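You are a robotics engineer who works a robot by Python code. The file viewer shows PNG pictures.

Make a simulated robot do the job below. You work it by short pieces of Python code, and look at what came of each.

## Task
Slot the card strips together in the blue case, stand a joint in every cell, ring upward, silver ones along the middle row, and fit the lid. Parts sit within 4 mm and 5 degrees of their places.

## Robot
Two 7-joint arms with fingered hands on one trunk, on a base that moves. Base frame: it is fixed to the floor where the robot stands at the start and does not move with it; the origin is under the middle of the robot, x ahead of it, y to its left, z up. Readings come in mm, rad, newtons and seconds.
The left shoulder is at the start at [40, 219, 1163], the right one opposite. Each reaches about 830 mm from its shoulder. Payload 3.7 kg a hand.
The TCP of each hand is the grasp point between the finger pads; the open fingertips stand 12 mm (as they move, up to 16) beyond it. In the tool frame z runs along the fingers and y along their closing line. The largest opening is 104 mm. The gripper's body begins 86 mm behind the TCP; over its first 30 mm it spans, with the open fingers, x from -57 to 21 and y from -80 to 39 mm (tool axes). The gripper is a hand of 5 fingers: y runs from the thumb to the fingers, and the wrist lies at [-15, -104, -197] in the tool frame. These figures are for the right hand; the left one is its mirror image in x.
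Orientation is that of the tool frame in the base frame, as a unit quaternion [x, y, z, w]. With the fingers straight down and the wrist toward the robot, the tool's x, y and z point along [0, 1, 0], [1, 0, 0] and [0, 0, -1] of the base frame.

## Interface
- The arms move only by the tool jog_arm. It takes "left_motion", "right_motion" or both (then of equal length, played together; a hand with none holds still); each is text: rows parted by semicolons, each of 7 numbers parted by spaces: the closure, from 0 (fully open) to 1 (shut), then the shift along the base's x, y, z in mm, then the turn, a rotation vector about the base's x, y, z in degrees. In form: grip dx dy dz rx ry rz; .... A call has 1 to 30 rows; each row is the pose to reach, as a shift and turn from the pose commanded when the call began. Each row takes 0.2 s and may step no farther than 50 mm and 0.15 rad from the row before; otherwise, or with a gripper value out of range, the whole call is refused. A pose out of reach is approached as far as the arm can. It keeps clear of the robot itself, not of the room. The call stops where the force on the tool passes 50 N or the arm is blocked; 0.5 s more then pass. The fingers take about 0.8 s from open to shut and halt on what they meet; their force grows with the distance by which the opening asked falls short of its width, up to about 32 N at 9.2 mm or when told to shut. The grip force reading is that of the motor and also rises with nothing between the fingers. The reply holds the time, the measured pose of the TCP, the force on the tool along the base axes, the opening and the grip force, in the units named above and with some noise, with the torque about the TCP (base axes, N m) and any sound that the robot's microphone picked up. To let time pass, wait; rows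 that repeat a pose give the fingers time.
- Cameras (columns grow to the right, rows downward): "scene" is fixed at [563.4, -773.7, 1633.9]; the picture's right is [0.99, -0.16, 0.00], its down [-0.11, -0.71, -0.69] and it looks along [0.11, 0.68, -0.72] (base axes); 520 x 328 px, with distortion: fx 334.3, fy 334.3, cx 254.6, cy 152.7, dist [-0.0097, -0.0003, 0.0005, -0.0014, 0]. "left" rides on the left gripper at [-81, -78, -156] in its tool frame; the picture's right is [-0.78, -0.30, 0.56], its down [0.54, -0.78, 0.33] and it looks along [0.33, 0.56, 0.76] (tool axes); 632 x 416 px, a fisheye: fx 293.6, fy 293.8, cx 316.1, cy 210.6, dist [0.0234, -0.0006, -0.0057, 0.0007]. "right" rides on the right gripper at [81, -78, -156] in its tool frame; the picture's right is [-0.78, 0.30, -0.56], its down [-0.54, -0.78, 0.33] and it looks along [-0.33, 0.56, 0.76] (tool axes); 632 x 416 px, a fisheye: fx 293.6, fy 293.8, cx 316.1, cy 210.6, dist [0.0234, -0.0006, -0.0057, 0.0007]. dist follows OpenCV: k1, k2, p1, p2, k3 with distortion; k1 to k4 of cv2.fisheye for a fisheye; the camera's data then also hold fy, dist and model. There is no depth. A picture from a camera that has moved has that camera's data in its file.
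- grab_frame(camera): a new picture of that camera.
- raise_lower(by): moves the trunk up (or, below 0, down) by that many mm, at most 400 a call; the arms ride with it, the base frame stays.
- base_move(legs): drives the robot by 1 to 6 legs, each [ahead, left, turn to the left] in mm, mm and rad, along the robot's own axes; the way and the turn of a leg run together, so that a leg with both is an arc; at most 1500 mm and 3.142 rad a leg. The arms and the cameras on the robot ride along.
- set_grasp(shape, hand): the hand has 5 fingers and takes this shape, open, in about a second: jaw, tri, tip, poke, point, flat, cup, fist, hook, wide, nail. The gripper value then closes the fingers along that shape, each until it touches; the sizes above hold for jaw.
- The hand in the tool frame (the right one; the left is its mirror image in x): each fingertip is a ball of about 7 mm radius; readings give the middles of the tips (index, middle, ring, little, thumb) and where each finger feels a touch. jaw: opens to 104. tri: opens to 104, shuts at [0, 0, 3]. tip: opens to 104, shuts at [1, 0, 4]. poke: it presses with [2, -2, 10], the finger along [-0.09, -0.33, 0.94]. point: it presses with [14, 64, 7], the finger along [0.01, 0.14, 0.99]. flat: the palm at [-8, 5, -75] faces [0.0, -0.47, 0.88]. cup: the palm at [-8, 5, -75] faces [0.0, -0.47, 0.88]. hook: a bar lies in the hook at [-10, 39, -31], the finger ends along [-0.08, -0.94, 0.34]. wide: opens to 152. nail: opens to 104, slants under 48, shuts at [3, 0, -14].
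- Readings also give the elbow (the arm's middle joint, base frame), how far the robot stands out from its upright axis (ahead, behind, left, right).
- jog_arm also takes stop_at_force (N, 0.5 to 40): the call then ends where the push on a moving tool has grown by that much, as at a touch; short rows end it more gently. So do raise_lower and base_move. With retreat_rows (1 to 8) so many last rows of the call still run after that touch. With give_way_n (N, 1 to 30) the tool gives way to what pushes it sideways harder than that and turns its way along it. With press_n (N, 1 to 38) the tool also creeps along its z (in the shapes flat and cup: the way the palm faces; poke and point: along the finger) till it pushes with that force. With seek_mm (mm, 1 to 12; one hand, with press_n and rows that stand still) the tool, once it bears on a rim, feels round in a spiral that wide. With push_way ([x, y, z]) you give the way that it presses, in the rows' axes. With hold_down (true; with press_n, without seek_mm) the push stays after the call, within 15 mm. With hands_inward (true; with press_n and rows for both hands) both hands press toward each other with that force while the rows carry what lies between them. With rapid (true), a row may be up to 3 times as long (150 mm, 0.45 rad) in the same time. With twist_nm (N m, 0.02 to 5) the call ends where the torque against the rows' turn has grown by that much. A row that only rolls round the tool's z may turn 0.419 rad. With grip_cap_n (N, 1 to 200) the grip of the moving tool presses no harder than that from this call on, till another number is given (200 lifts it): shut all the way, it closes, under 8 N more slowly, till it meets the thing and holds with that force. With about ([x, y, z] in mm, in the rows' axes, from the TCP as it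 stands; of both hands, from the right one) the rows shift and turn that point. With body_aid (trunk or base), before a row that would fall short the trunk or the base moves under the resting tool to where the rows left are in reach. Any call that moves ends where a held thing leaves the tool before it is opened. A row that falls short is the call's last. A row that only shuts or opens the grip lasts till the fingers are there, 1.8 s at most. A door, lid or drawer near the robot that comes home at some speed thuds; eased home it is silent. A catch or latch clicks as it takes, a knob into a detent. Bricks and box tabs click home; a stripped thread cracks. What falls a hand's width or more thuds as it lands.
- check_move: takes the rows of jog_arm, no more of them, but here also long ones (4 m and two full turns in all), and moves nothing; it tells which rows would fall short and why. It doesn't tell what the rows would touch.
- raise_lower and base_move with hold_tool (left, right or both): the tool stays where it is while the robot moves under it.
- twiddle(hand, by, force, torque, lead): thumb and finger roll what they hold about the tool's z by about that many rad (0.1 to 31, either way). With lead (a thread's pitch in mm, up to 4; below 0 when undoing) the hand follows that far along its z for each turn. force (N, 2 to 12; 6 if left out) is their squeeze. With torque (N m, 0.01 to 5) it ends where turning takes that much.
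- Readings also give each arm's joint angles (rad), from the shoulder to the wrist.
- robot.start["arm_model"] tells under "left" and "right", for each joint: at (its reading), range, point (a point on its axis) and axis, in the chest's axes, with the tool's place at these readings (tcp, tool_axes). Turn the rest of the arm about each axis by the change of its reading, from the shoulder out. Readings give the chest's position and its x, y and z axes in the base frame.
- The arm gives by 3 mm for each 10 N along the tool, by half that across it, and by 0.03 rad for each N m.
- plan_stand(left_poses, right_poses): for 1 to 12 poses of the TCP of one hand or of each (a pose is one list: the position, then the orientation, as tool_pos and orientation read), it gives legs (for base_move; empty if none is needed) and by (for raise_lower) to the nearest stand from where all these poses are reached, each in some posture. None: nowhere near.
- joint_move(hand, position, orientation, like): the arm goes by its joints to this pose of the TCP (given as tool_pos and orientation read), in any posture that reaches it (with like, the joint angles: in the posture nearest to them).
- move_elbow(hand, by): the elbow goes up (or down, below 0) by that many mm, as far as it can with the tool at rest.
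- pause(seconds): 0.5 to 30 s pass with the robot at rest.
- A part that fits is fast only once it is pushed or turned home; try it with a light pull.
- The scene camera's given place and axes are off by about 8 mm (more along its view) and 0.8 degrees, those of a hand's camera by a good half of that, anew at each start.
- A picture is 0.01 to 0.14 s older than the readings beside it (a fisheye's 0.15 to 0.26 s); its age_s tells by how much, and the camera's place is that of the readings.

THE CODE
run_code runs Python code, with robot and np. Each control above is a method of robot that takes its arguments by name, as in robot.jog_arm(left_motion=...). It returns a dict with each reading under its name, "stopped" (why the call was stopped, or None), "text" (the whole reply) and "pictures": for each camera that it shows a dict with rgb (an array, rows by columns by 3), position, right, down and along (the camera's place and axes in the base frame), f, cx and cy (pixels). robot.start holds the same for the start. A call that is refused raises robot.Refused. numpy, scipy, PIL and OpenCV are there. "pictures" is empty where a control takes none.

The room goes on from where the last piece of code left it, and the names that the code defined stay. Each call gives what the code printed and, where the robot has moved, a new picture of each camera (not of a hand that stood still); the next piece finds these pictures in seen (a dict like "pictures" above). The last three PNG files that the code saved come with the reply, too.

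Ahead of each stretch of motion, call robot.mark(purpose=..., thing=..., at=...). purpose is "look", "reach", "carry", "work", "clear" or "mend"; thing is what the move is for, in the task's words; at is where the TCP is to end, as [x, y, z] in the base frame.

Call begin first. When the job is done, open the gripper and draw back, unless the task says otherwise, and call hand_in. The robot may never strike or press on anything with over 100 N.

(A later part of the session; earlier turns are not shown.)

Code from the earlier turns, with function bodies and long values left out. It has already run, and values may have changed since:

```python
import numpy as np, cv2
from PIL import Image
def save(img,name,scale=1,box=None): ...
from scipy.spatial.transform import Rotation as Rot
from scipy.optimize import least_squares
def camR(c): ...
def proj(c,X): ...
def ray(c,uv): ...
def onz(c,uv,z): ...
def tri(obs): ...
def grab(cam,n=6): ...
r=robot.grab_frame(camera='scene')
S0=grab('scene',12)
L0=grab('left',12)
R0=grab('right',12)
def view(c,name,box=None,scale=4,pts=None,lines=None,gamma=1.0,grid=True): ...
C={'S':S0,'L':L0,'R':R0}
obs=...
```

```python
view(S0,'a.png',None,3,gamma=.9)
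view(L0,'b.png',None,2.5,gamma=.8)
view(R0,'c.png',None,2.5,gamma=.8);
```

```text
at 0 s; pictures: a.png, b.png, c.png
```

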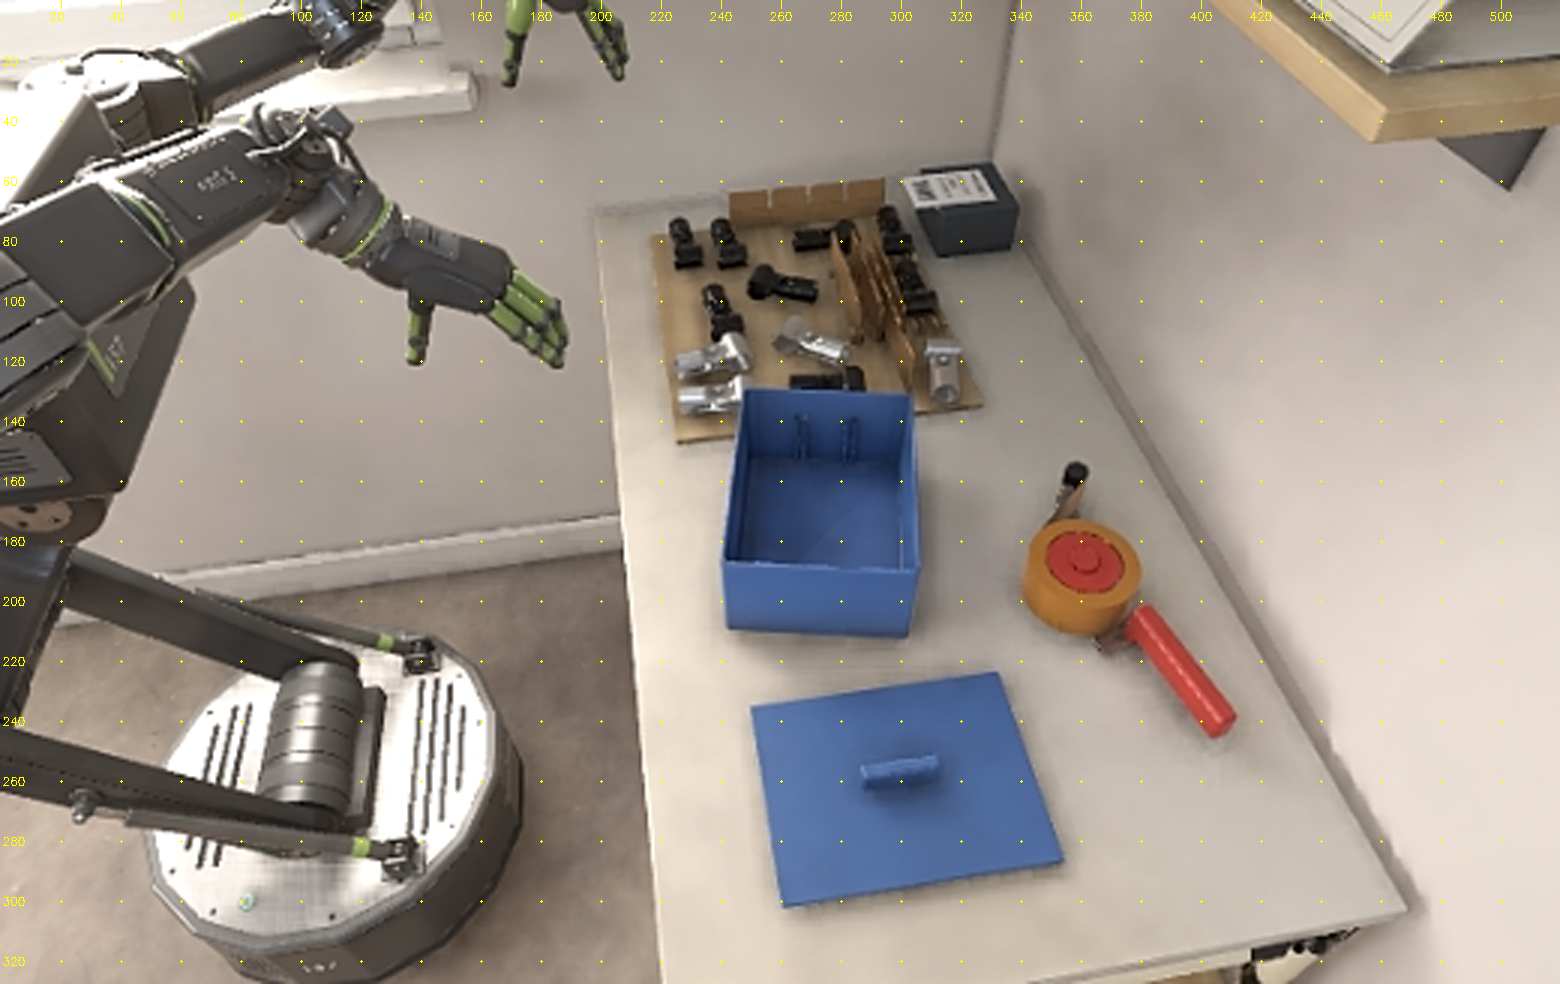

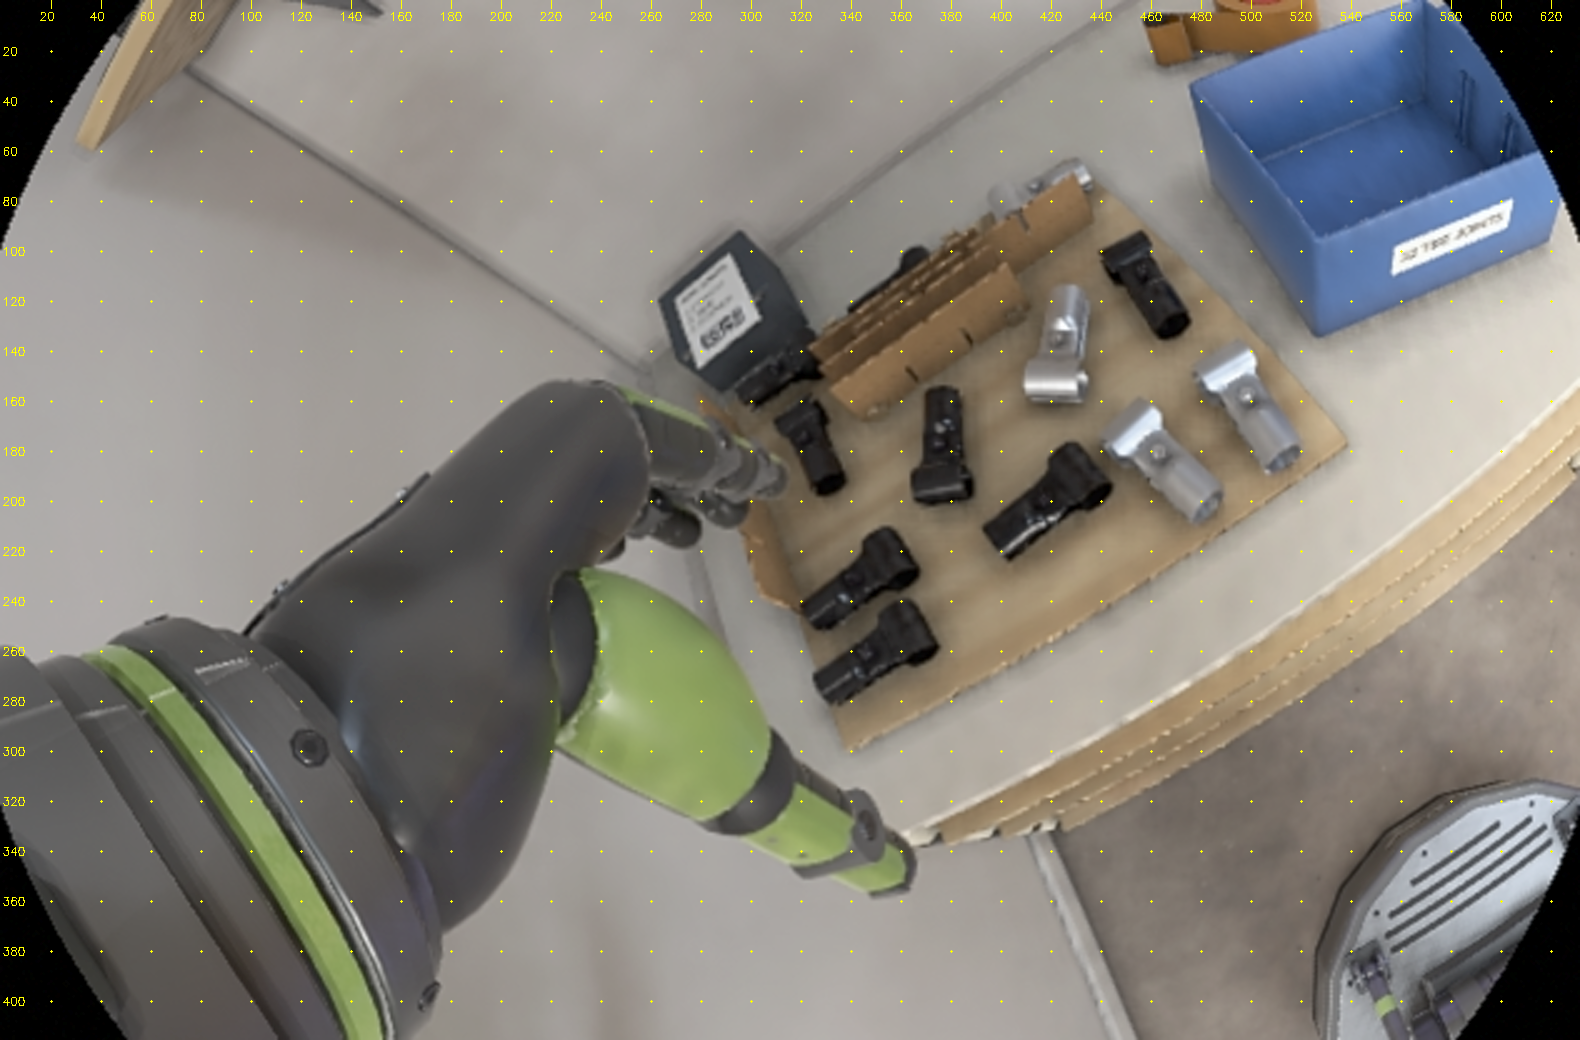

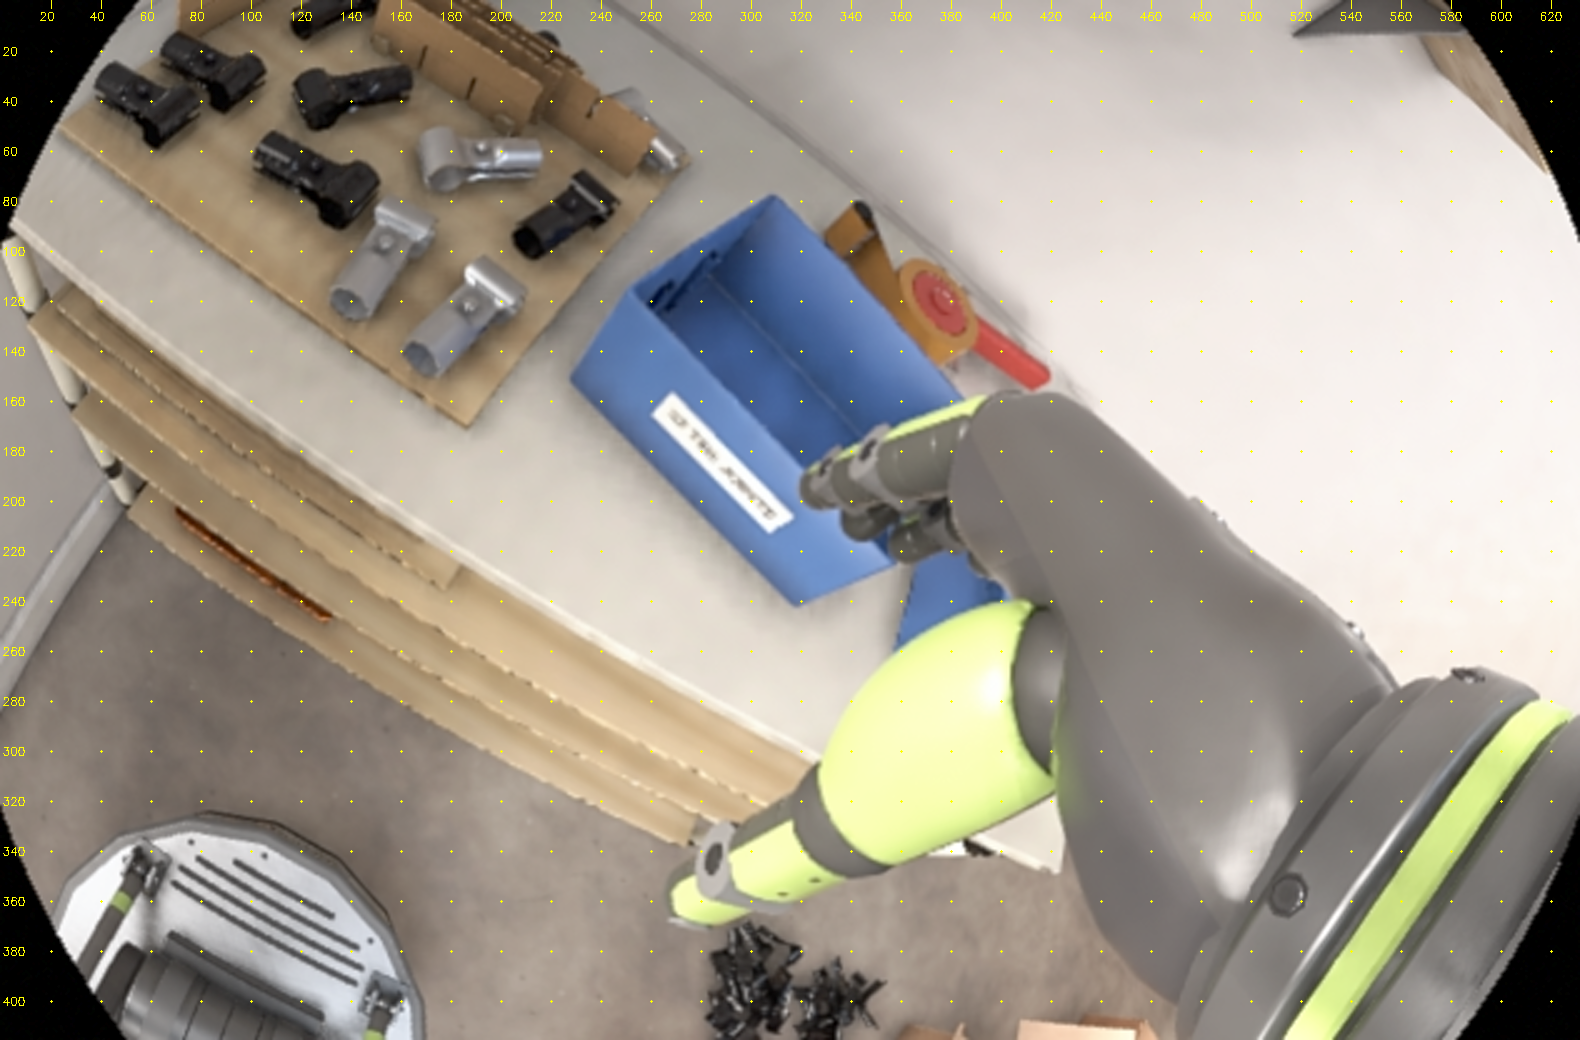

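```python
def adj(c,p):
    # p: dx,dy,dz (camera axes, mm), rx,ry,rz (deg, camera axes)
    R=camR(c); d=dict(c)
    d['position']=c['position']+np.array(p[:3])@R
    R2=Rot.from_rotvec(np.radians(p[3:6])).as_matrix().T@R
    d['right'],d['down'],d['along']=R2
    return d
def caseX(p,loc):
    x,y,z,yaw=p[:4]; a=np.radians(yaw); loc=np.atleast_2d(loc)
    return np.stack([x+np.cos(a)*loc[:,0]-np.sin(a)*loc[:,1],y+np.sin(a)*loc[:,0]+np.cos(a)*loc[:,1],z+loc[:,2]],1)
free=[k for k in obs if not k.startswith('case')]
corn={'case_top_nl':(-1,1,1),'case_top_fl':(1,1,1),'case_top_nr':(-1,-1,1),'case_top_fr':(1,-1,1),'case_bot_nl':(-1,1,0),'case_bot_nr':(-1,-1,0)}
obs['case_bot_fr']={'S':(302.3,212.2)}; corn['case_bot_fr']=(1,-1,0)
obs['case_bot_fl']={'L':(484,73)}; corn['case_bot_fl']=(1,1,0)
obs['sheet_nl']['R']=(22.5,51.5)
def res(v):
    cs={'S':adj(S0,v[0:6]),'L':adj(L0,v[6:12]),'R':adj(R0,v[12:18])}
    cp=v[18:25]; r=[]
    for k,s in corn.items():
        X=caseX(cp,[s[0]*cp[4]/2,s[1]*cp[5]/2,s[2]*cp[6]])
        for c,uv in obs[k].items(): r+=list((proj(cs[c],X)[0]-uv)/.6)
    for i,k in enumerate(free):
        X=v[25+3*i:28+3*i]
        for c,uv in obs[k].items(): r+=list((proj(cs[c],X)[0]-uv)/.6)
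        if k.startswith('sheet'): r.append((X[2]-cp[2]-3)/1.5)
    r+=list(v[0:3]/np.array([5,5,8]))+list(v[3:6]/.5)+list(v[6:9]/2.7)+list(v[9:12]/.28)+list(v[12:15]/2.7)+list(v[15:18]/.28)
    return np.array(r)
v0=np.concatenate([np.zeros(18),[710,-125,810,-12,178,232,100]]+[tri([(C[c],uv) for c,uv in obs[k].items()])[0] for k in free])
s=least_squares(res,v0); v=s.x
np.set_printoptions(precision=2)
print(s.cost,v[:18].reshape(3,6),v[18:25])
for i,k in enumerate(free): print(k,v[25+3*i:28+3*i])
cS,cL,cR=adj(S0,v[0:6]),adj(L0,v[6:12]),adj(R0,v[12:18])
mount={'scene':v[0:6].copy(),'left':v[6:12].copy(),'right':v[12:18].copy()}
zt=v[20]
print('table corners',onz(cS,[(198,70),(221,327),(469,302),(336,72)],zt))
print('table edge L',onz(cL,[(365,335),(630,155)],zt),'R',onz(cR,[(5,90),(328,303),(423,348)],zt))
print('floor clutter',onz(cR,[(283,385),(300,372),(350,395),(430,408)],30))
print('base',onz(cS,[(166,237),(163,268),(150,218)],330), onz(cS,[(174,265)],60))
print('lid',onz(cS,[(250,235.3),(332.5,223.3),(354.5,286.3),(261,302)],zt+8))
def ortho(c,z,x0,x1,y0,y1,s=2.5,gamma=.8,name=None,st=50):
    xs=np.arange(x1,x0,-1/s); ys=np.arange(y1,y0,-1/s)
    Y,X=np.meshgrid(ys,xs)
    uv=proj(c,np.stack([X.ravel(),Y.ravel(),np.full(X.size,z)],1)).astype(np.float32)
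    a=cv2.remap(c['rgb'],uv[:,0].reshape(X.shape),uv[:,1].reshape(X.shape),cv2.INTER_CUBIC)
    a=np.ascontiguousarray((255*(a/255.)**gamma).astype(np.uint8))
    for x in np.arange(np.ceil(x0/st)*st,x1,st):
        r=int((x1-x)*s); cv2.putText(a,str(int(x)),(2,r+4),0,.4,(255,255,0),1)
        for y in np.arange(np.ceil(y0/st)*st,y1,st):
            cv2.drawMarker(a,(int((y1-y)*s),r),(255,255,0),cv2.MARKER_CROSS,5,1)
    for y in np.arange(np.ceil(y0/st)*st,y1,st): cv2.putText(a,str(int(y)),(int((y1-y)*s)-12,12),0,.4,(255,255,0),1)
    if name: Image.fromarray(a).save(name)
    return a
ortho(cS,zt+20,540,1080,0,560,2.2,name='a.png');ortho(cL,zt+20,540,1080,0,560,2.2,name='b.png');ortho(cR,zt+20,540,1080,0,560,2.2,name='c.png');
```

```text
24.332514869759194 [[-3.42  1.28  0.31 -0.49 -0.61  0.53]
 [-1.72  1.38 -2.54  0.12 -0.11 -0.11]
 [ 0.57 -1.    3.68  0.01  0.19 -0.05]] [ 708.83 -130.58  806.13  -13.05  175.85  231.08  108.74]
sheet_nr [572.38  38.7  808.45]
sheet_fr [937.66  36.94 809.54]
sheet_nl [572.14 452.15 809.39]
longA_top_r [854.73  67.99 872.56]
longA_bot_r [853.2   67.58 815.41]
short1_top_r [809.45 159.8  880.37]
short1_top_l [813.14 328.65 875.01]
short1_slot1_top [810.37 270.76 846.06]
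short1_slot1_bot [815.77 272.91 817.92]
short1_slot2_top [811.6  217.5  844.13]
short1_slot2_bot [813.26 217.86 820.32]
longA_slot_bot [856.11 124.41 844.06]
table corners [[ 498.83  534.96  806.13]
 [ 508.67 -531.57  806.13]
 [1097.34 -572.69  806.13]
 [1094.59  413.34  806.13]]
table edge L [[ 493.62  429.29  806.13]
 [ 501.02 -137.17  806.13]] R [[ 495.05  404.15  806.13]
 [ 501.09 -281.62  806.13]
 [ 503.29 -572.47  806.13]]
floor clutter [[  338.09  -689.21    30.  ]
 [  421.12  -750.76    30.  ]
 [  386.83 -1080.75    30.  ]
 [  419.63 -1819.19    30.  ]]
base [[ 274.32    6.27  330.  ]
 [ 265.68 -133.82  330.  ]
 [ 199.94  115.56  330.  ]] [[257.94   5.71  60.  ]]
lid [[ 607.33 -315.84  814.13]
 [ 840.47 -316.66  814.13]
 [ 838.75 -494.77  814.13]
 [ 607.55 -494.39  814.13]]
at 0 s; pictures: a.png, b.png, c.png
```

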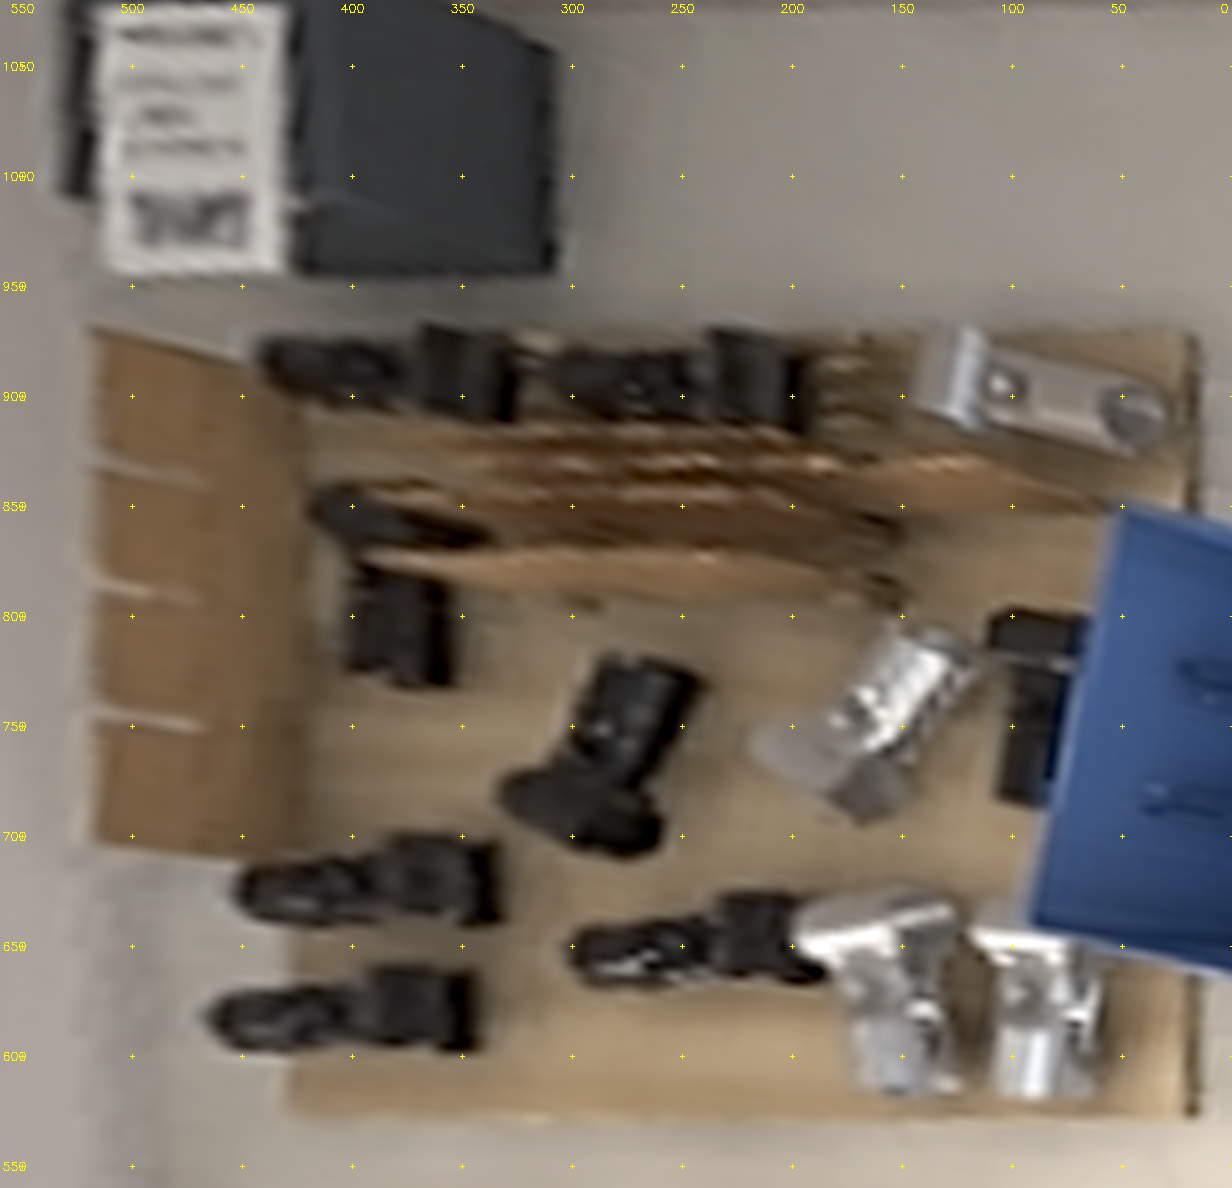

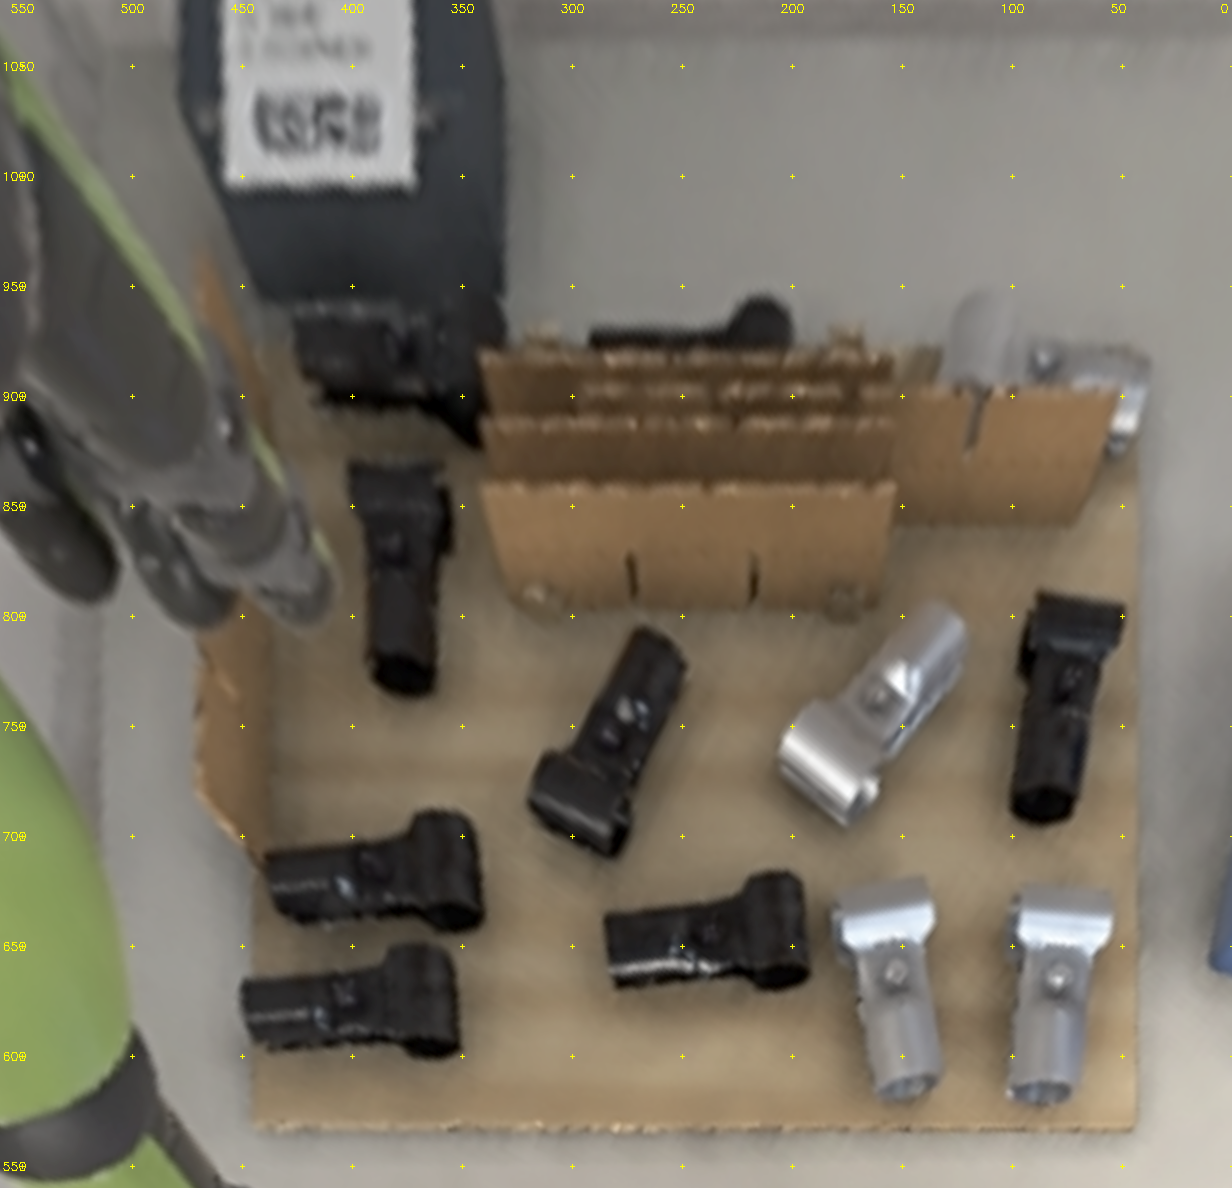

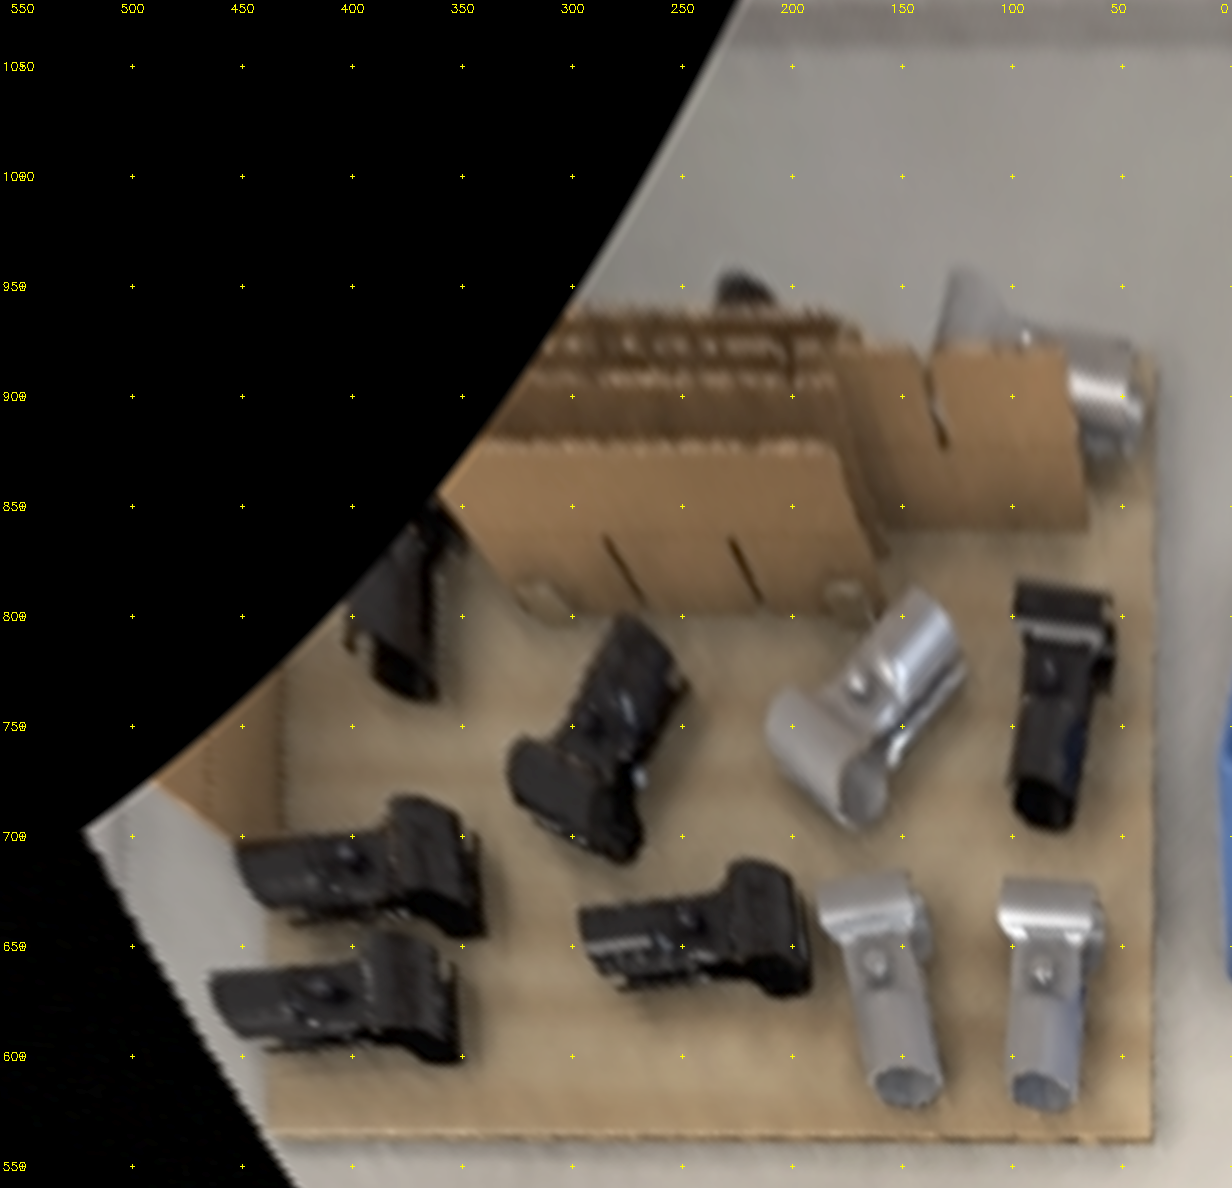

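```python
np.set_printoptions(precision=1)
print('skirting bottom',onz(cS,[(204,181),(70,202),(24,209)],0), onz(cL,[(440,410)],0), onz(cR,[(0,282),(50,205)],0))
def onplane(c,uv,ax,val):
    v=ray(c,uv); t=(val-c['position'][ax])/v[:,ax]
    return c['position']+v*t[:,None]
for yw in (560,600,640): print(yw,'sill',onplane(cS,[(157,25),(158,36),(80,42)],1,yw),'corner',onplane(cS,[(338,0),(331,53)],1,yw),onplane(cL,[(75,28),(250,143)],1,yw))
print('shelf L',onplane(cL,[(37,60),(30,57),(73,26)],1,600))
print('shelf S', onplane(cS,[(458,46),(460,36),(405,3)],0,850), onplane(cS,[(503,62)],0,1100), onplane(cR,[(517,13)],0,1100))
print('lower shelves', onplane(cR,[(50,203),(28,165),(11,130),(270,335)],0,500))
AM=robot.start['arm_model']
def fk(side,q,full=False):
    m=AM[side]; T=np.eye(4); pts=[]
    for i in range(7):
        a=np.array(m['axis'][i]);a=a/np.linalg.norm(a);p=np.array(m['point'][i])
        pts.append(T[:3,:3]@p+T[:3,3])
        R=Rot.from_rotvec(a*(q[i]-m['at'][i])).as_matrix()
        M=np.eye(4);M[:3,:3]=R;M[:3,3]=p-R@p;T=T@M
    E=np.eye(4);E[:3,:3]=np.array(m['tool_axes']).T;E[:3,3]=m['tcp']
    T=T@E
    return (T,np.array(pts)) if full else T
for sd in ('left','right'):
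    T,p=fk(sd,AM[sd]['at'],True); print(sd,np.linalg.norm(p[3]-p[1]),np.linalg.norm(p[5]-p[3]),(p[5]-T[:3,3])@T[:3,:3],(p[6]-T[:3,3])@T[:3,:3], np.array(AM[sd]['axis'][6])@T[:3,:3])
def Rtool(yaw,tx=0,ty=0):
    # yaw: heading of tool y (deg). tx, ty: further turns about tool x, tool y (deg)
    R0=np.array([[0,1,0],[1,0,0],[0,0,-1.]]).T
    return Rot.from_euler('z',yaw,degrees=True).as_matrix()@R0@Rot.from_euler('x',tx,degrees=True).as_matrix()@Rot.from_euler('y',ty,degrees=True).as_matrix()
def pose(p,R): return list(map(float,p))+list(map(float,Rot.from_matrix(R).as_quat()))
lp=[pose([855,140,865],Rtool(0)),pose([800,440,865],Rtool(90)),pose([912,345,825],Rtool(0)),pose([850,378,825],Rtool(90)),pose([625,370,825],Rtool(0)),pose([745,-225,890],Rtool(-13)),pose([635,-200,890],Rtool(-13)),pose([690,-185,870],Rtool(-103))]
print(robot.plan_stand(left_poses=lp,right_poses=[pose([723,-405,835],Rtool(90)),pose([709,-130,940],Rtool(-13))])['text'])
```

```text
skirting bottom [[ 426.7  558.8   -0. ]
 [-369.9  531.7    0. ]
 [-628.7  524.4    0. ]] [[167.1 581.9   0. ]] [[144.8 545.7   0. ]
 [521.8 535.6   0. ]]
560 sill [[ 364.8  560.  1014.4]
 [ 358.5  560.   967.9]
 [  51.4  560.   972.1]] corner [[1110.3  560.  1056.5]
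 [1118.3  560.   812. ]] [[1126.9  560.  1401.6]
 [1132.7  560.   803.2]]
600 sill [[359.  600.  995.8]
 [352.5 600.  948. ]
 [ 36.1 600.  952.2]] corner [[1126.8  600.  1039.2]
 [1135.   600.   787.4]] [[1210.4  600.  1414.9]
 [1216.9  600.   745.7]]
640 sill [[353.1 640.  977.3]
 [346.5 640.  928.1]
 [ 20.9 640.  932.4]] corner [[1143.3  640.  1021.9]
 [1151.7  640.   762.8]] [[1293.9  640.  1428.2]
 [1301.1  640.   688.3]]
shelf L [[ 998.6  600.  1424.6]
 [ 995.2  600.  1442. ]
 [1214.   600.  1423.6]]
shelf S [[ 850.  -455.1 1430.2]
 [ 850.  -451.3 1440.8]
 [ 850.  -322.3 1425.8]] [[1100.  -303.3 1290.4]] [[1100.  -284.4 1284.1]]
lower shelves [[ 500.   457.7  187. ]
 [ 500.   467.2  455.1]
 [ 500.   471.4  619.1]
 [ 500.  -466.2  207.6]]
left 317.8467240668055 293.43305880558177 [  15.  -104.4 -197.3] [  14.9  -71.3 -153.4] [-0.  -0.6 -0.8]
right 317.7795147582676 293.4316615500106 [ -15.  -104.4 -197.2] [ -15.1  -71.4 -153.3] [0.  0.6 0.8]
legs: [[225.0, -75.0, 0.0], [0.0, 0.0, -0.262]]
by: -100.0
at 0 s; pictures: scene
```

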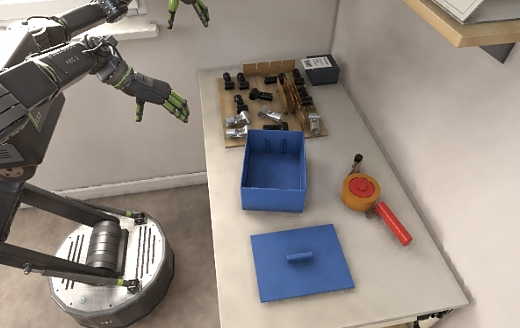

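```python
pts=[(165,238),(164,268),(151,217),(48,283),(56,303),(75,313),(107,316),(135,305),(152,290)]
def rr(v): 
    X=onz(cS,pts,v[0]); return np.hypot(X[:,0]-v[2],X[:,1])-v[1]
s=least_squares(rr,[300,270,0]);print(s.x,s.fun)
print(onz(cR,[(85,325),(130,338),(160,380)],s.x[0]), onz(cL,[(585,315),(545,340),(526,385)],s.x[0]))
def ik(side,p,R,chest,q0=None,Rc=np.eye(3)):
    m=AM[side]; lo=np.array(m['range'])[:,0]+.05; hi=np.array(m['range'])[:,1]-.05
    if q0 is None: q0=np.array(m['at'])
    pc=Rc.T@(np.array(p)-chest); Rr=Rc.T@R
    def f(q):
        T=fk(side,q); return np.concatenate([(T[:3,3]-pc),Rot.from_matrix(T[:3,:3]@Rr.T).as_rotvec()*300,(q-q0)*.3])
    s=least_squares(f,np.clip(q0,lo+1e-3,hi-1e-3),bounds=(lo,hi))
    T,pp=fk(side,s.x,True)
    return s.x,np.linalg.norm(s.fun[:6]),pp@Rc.T+chest
Rc=Rot.from_euler('z',-15,degrees=True).as_matrix()
for dz in (0,-80):
  ch=np.array([197,-80,1162+dz])
  print('dz',dz)
  for P_ in lp:
    q,e,pp=ik('left',P_[:3],Rot.from_quat(P_[3:]).as_matrix(),ch,Rc=Rc)
    print(P_[:3],np.round(q,2).tolist(),round(e,1),'elbow',pp[3],'sw',np.linalg.norm(pp[5]-pp[1]).round())
```

```text
[229.1 253.9   7.3] [-5.6  0.6  0.2  5.4  1.3 -9.9 -2.6  4.6  5.9]
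[[ 237.7  123.6  229.1]
 [ 276.1  -20.5  229.1]
 [ 196.7 -160.2  229.1]] [[264.3 -53.2 229.1]
 [270.2 104.6 229.1]
 [166.2 220.6 229.1]]
dz 0
[855.0, 140.0, 865.0] [0.89, 0.96, -0.89, 1.51, 0.77, -1.14, 0.75] 0.0 elbow [ 509.1  321.3 1049.5] sw 473.0
[800.0, 440.0, 865.0] [0.95, 1.1, -0.89, 1.04, 0.64, -1.61, 1.69] 0.0 elbow [ 492.6  351.6 1080.7] sw 549.0
[912.0, 345.0, 825.0] [0.94, 0.92, -0.72, 0.69, 1.17, -0.85, -0.14] 0.0 elbow [ 519.9  312.2 1055.6] sw 587.0
[850.0, 378.0, 825.0] [1.06, 0.83, -0.98, 0.74, 0.56, -1.54, 1.72] 0.0 elbow [ 544.5  282.8 1062.8] sw 583.0
[625.0, 370.0, 825.0] [1.15, 1.91, -1.79, 1.94, 0.95, -0.37, 0.74] 0.0 elbow [ 289.4  437.1 1195.4] sw 378.0
[745.0, -225.0, 890.0] [1.12, 0.21, -1.18, 1.48, 0.51, -1.51, 1.12] 0.0 elbow [ 578.4   93.2 1032.3] sw 477.0
[635.0, -200.0, 890.0] [1.01, 0.28, -1.23, 1.92, 0.44, -1.79, 1.33] 0.0 elbow [ 565.7  118.2 1004.8] sw 383.0
[690.0, -185.0, 870.0] [0.98, 0.36, -0.91, 1.39, 1.38, -1.36, -0.77] 0.0 elbow [ 564.1  148.6 1004.5] sw 494.0
dz -80
[855.0, 140.0, 865.0] [1.03, 0.98, -0.85, 1.56, 0.86, -1.31, 0.7] 0.0 elbow [519.3 323.5 997.1] sw 462.0
[800.0, 440.0, 865.0] [1.09, 1.14, -0.88, 1.11, 0.63, -1.77, 1.6] 0.0 elbow [ 494.5  357.8 1027.4] sw 540.0
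[912.0, 345.0, 825.0] [1.04, 1.01, -0.73, 0.84, 1.14, -1.01, -0.05] 0.0 elbow [ 516.1  330.2 1005. ] sw 573.0
[850.0, 378.0, 825.0] [1.17, 0.9, -0.95, 0.88, 0.55, -1.71, 1.66] 0.0 elbow [ 542.9  299.6 1011.5] sw 569.0
[625.0, 370.0, 825.0] [1.32, 2.05, -1.64, 2.03, 1.29, -0.64, 0.4] 0.0 elbow [ 246.   434.2 1113.4] sw 356.0
[745.0, -225.0, 890.0] [1.26, 0.2, -1.13, 1.51, 0.63, -1.64, 1.09] 0.0 elbow [593.9  87.1 996.3] sw 471.0
[635.0, -200.0, 890.0] [1.18, 0.25, -1.15, 1.95, 0.62, -1.92, 1.34] 0.0 elbow [587.9 103.7 973.5] sw 375.0
[690.0, -185.0, 870.0] [1.1, 0.36, -0.85, 1.44, 1.43, -1.49, -0.66] 0.0 elbow [581.3 142.6 957.6] sw 485.0
at 0 s; pictures: none, as the robot has not moved
```

```python
state={}
def upd(r):
    global last
    last=r
    for k in r:
        if k not in('pictures','text'): state[k]=r[k]
    return r
upd(robot.start)
robot.mark(purpose='reach',thing='long card strip',at=[855,130,865])
r=upd(robot.base_move(legs=[[205,-55,-0.26]])); print(r['text'])
r=upd(robot.set_grasp(shape='tri',hand='left')); print(r['text'])
```

```text
time: 2.4
left_tool_pos: [750.2, 84.0, 1130.8]
left_orientation: [0.792, 0.61, -0.002, 0.0]
left_wrist_force: [-0.5, 0.3, -0.1]
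left_moment: [0.0, -0.01, 0.01]
left_opening: 103.8
left_grasp_force: 0.1
left_shape: jaw
left_fingertips: [[-6.0, 58.0, 2.9], [10.9, 59.4, 4.5], [28.0, 60.5, -0.1], [43.1, 57.3, -18.7], [0.3, -59.3, 1.9]]
left_joint angles: [1.377, 0.96, -0.719, 1.838, 1.169, -1.782, 0.637]
left_elbow: [534.7, 317.2, 1138.9]
right_tool_pos: [571.2, -269.9, 1078.2]
right_orientation: [0.791, 0.611, -0.002, -0.001]
right_wrist_force: [0.2, 0.4, 0.2]
right_moment: [-0.02, 0.04, 0.02]
right_opening: 103.5
right_grasp_force: 0.0
right_shape: jaw
right_fingertips: [[6.2, 58.0, 1.6], [-10.3, 58.8, 4.6], [-27.9, 59.7, 0.2], [-43.1, 55.9, -18.9], [-0.2, -58.7, 1.8]]
right_joint angles: [2.361, 0.579, -2.002, 2.192, 1.464, -1.216, 1.604]
right_elbow: [325.9, -504.6, 1352.1]
trunk travel left (down, up): [-400.0, 71.0]
robot x, y, heading: [189.0, -86.4, -0.253]
stands out: [576.0, 343.0, 551.0, 449.0]
chest position: [193.1, -79.5, 1162.5]
chest axes: [[0.9675, -0.2529, -0.0023], [0.2529, 0.9675, -0.0007], [0.0024, 0.0001, 1.0]]
time: 3.3
left_tool_pos: [749.1, 84.4, 1129.9]
left_orientation: [0.792, 0.61, -0.002, 0.001]
left_wrist_force: [-0.3, 0.1, 0.0]
left_moment: [0.02, 0.02, 0.0]
left_opening: 101.9
left_grasp_force: 0.1
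left_shape: tri
left_fingertips: [[-9.0, 57.9, 2.6], [8.3, 59.1, 3.5], [24.4, -7.1, -52.2], [36.1, -8.9, -54.8], [0.3, -59.3, 1.9]]
left_joint angles: [1.377, 0.96, -0.719, 1.838, 1.168, -1.782, 0.635]
left_elbow: [534.7, 317.2, 1138.9]
right_tool_pos: [570.9, -269.5, 1078.5]
right_orientation: [0.791, 0.612, -0.001, 0.0]
right_wrist_force: [-0.6, 0.1, -0.9]
right_moment: [0.0, -0.01, 0.04]
right_opening: 103.5
right_grasp_force: 0.1
right_shape: jaw
right_fingertips: [[6.2, 58.0, 1.6], [-10.3, 58.8, 4.6], [-27.9, 59.7, 0.2], [-43.1, 55.9, -18.9], [-0.2, -58.7, 1.8]]
right_joint angles: [2.361, 0.579, -2.002, 2.192, 1.464, -1.216, 1.604]
right_elbow: [325.9, -504.6, 1352.1]
trunk travel left (down, up): [-400.0, 71.0]
robot x, y, heading: [188.9, -86.4, -0.253]
stands out: [576.0, 344.0, 551.0, 449.0]
chest position: [193.0, -79.8, 1163.2]
chest axes: [[0.9675, -0.2528, -0.0018], [0.2527, 0.9675, -0.0009], [0.002, 0.0004, 1.0]]
at 3 s; pictures: scene, right, left
```

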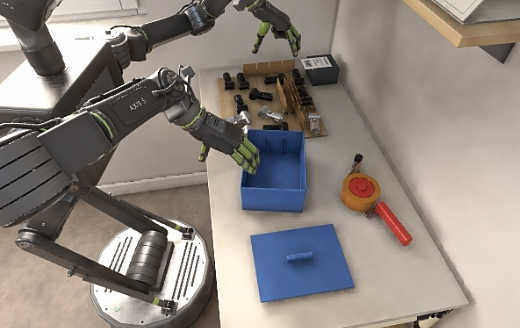

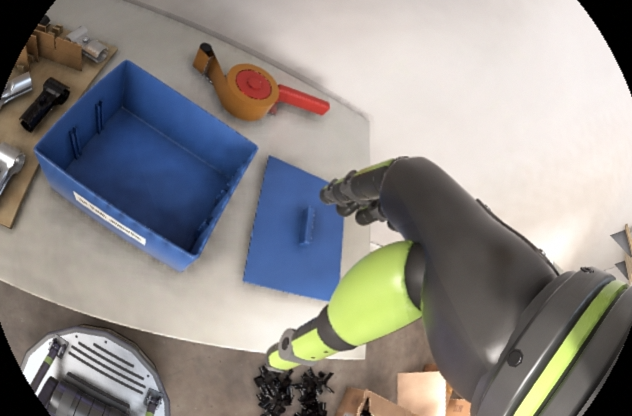

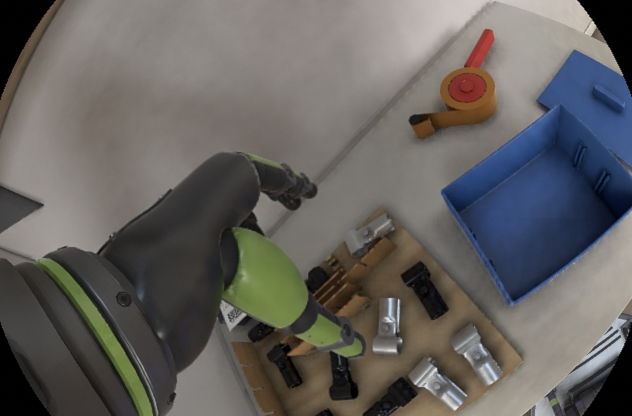

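```python
S1=grab('scene',8);L1=grab('left',12);R1=grab('right',12)
view(L1,'a.png',(430,90,632,315),6,gamma=.7)
view(R1,'b.png',(25,50,270,280),5.5,gamma=.7)
view(L1,'c.png',(220,195,460,416),5.5,gamma=.8);
```

```text
at 3 s; pictures: a.png, b.png, c.png
```

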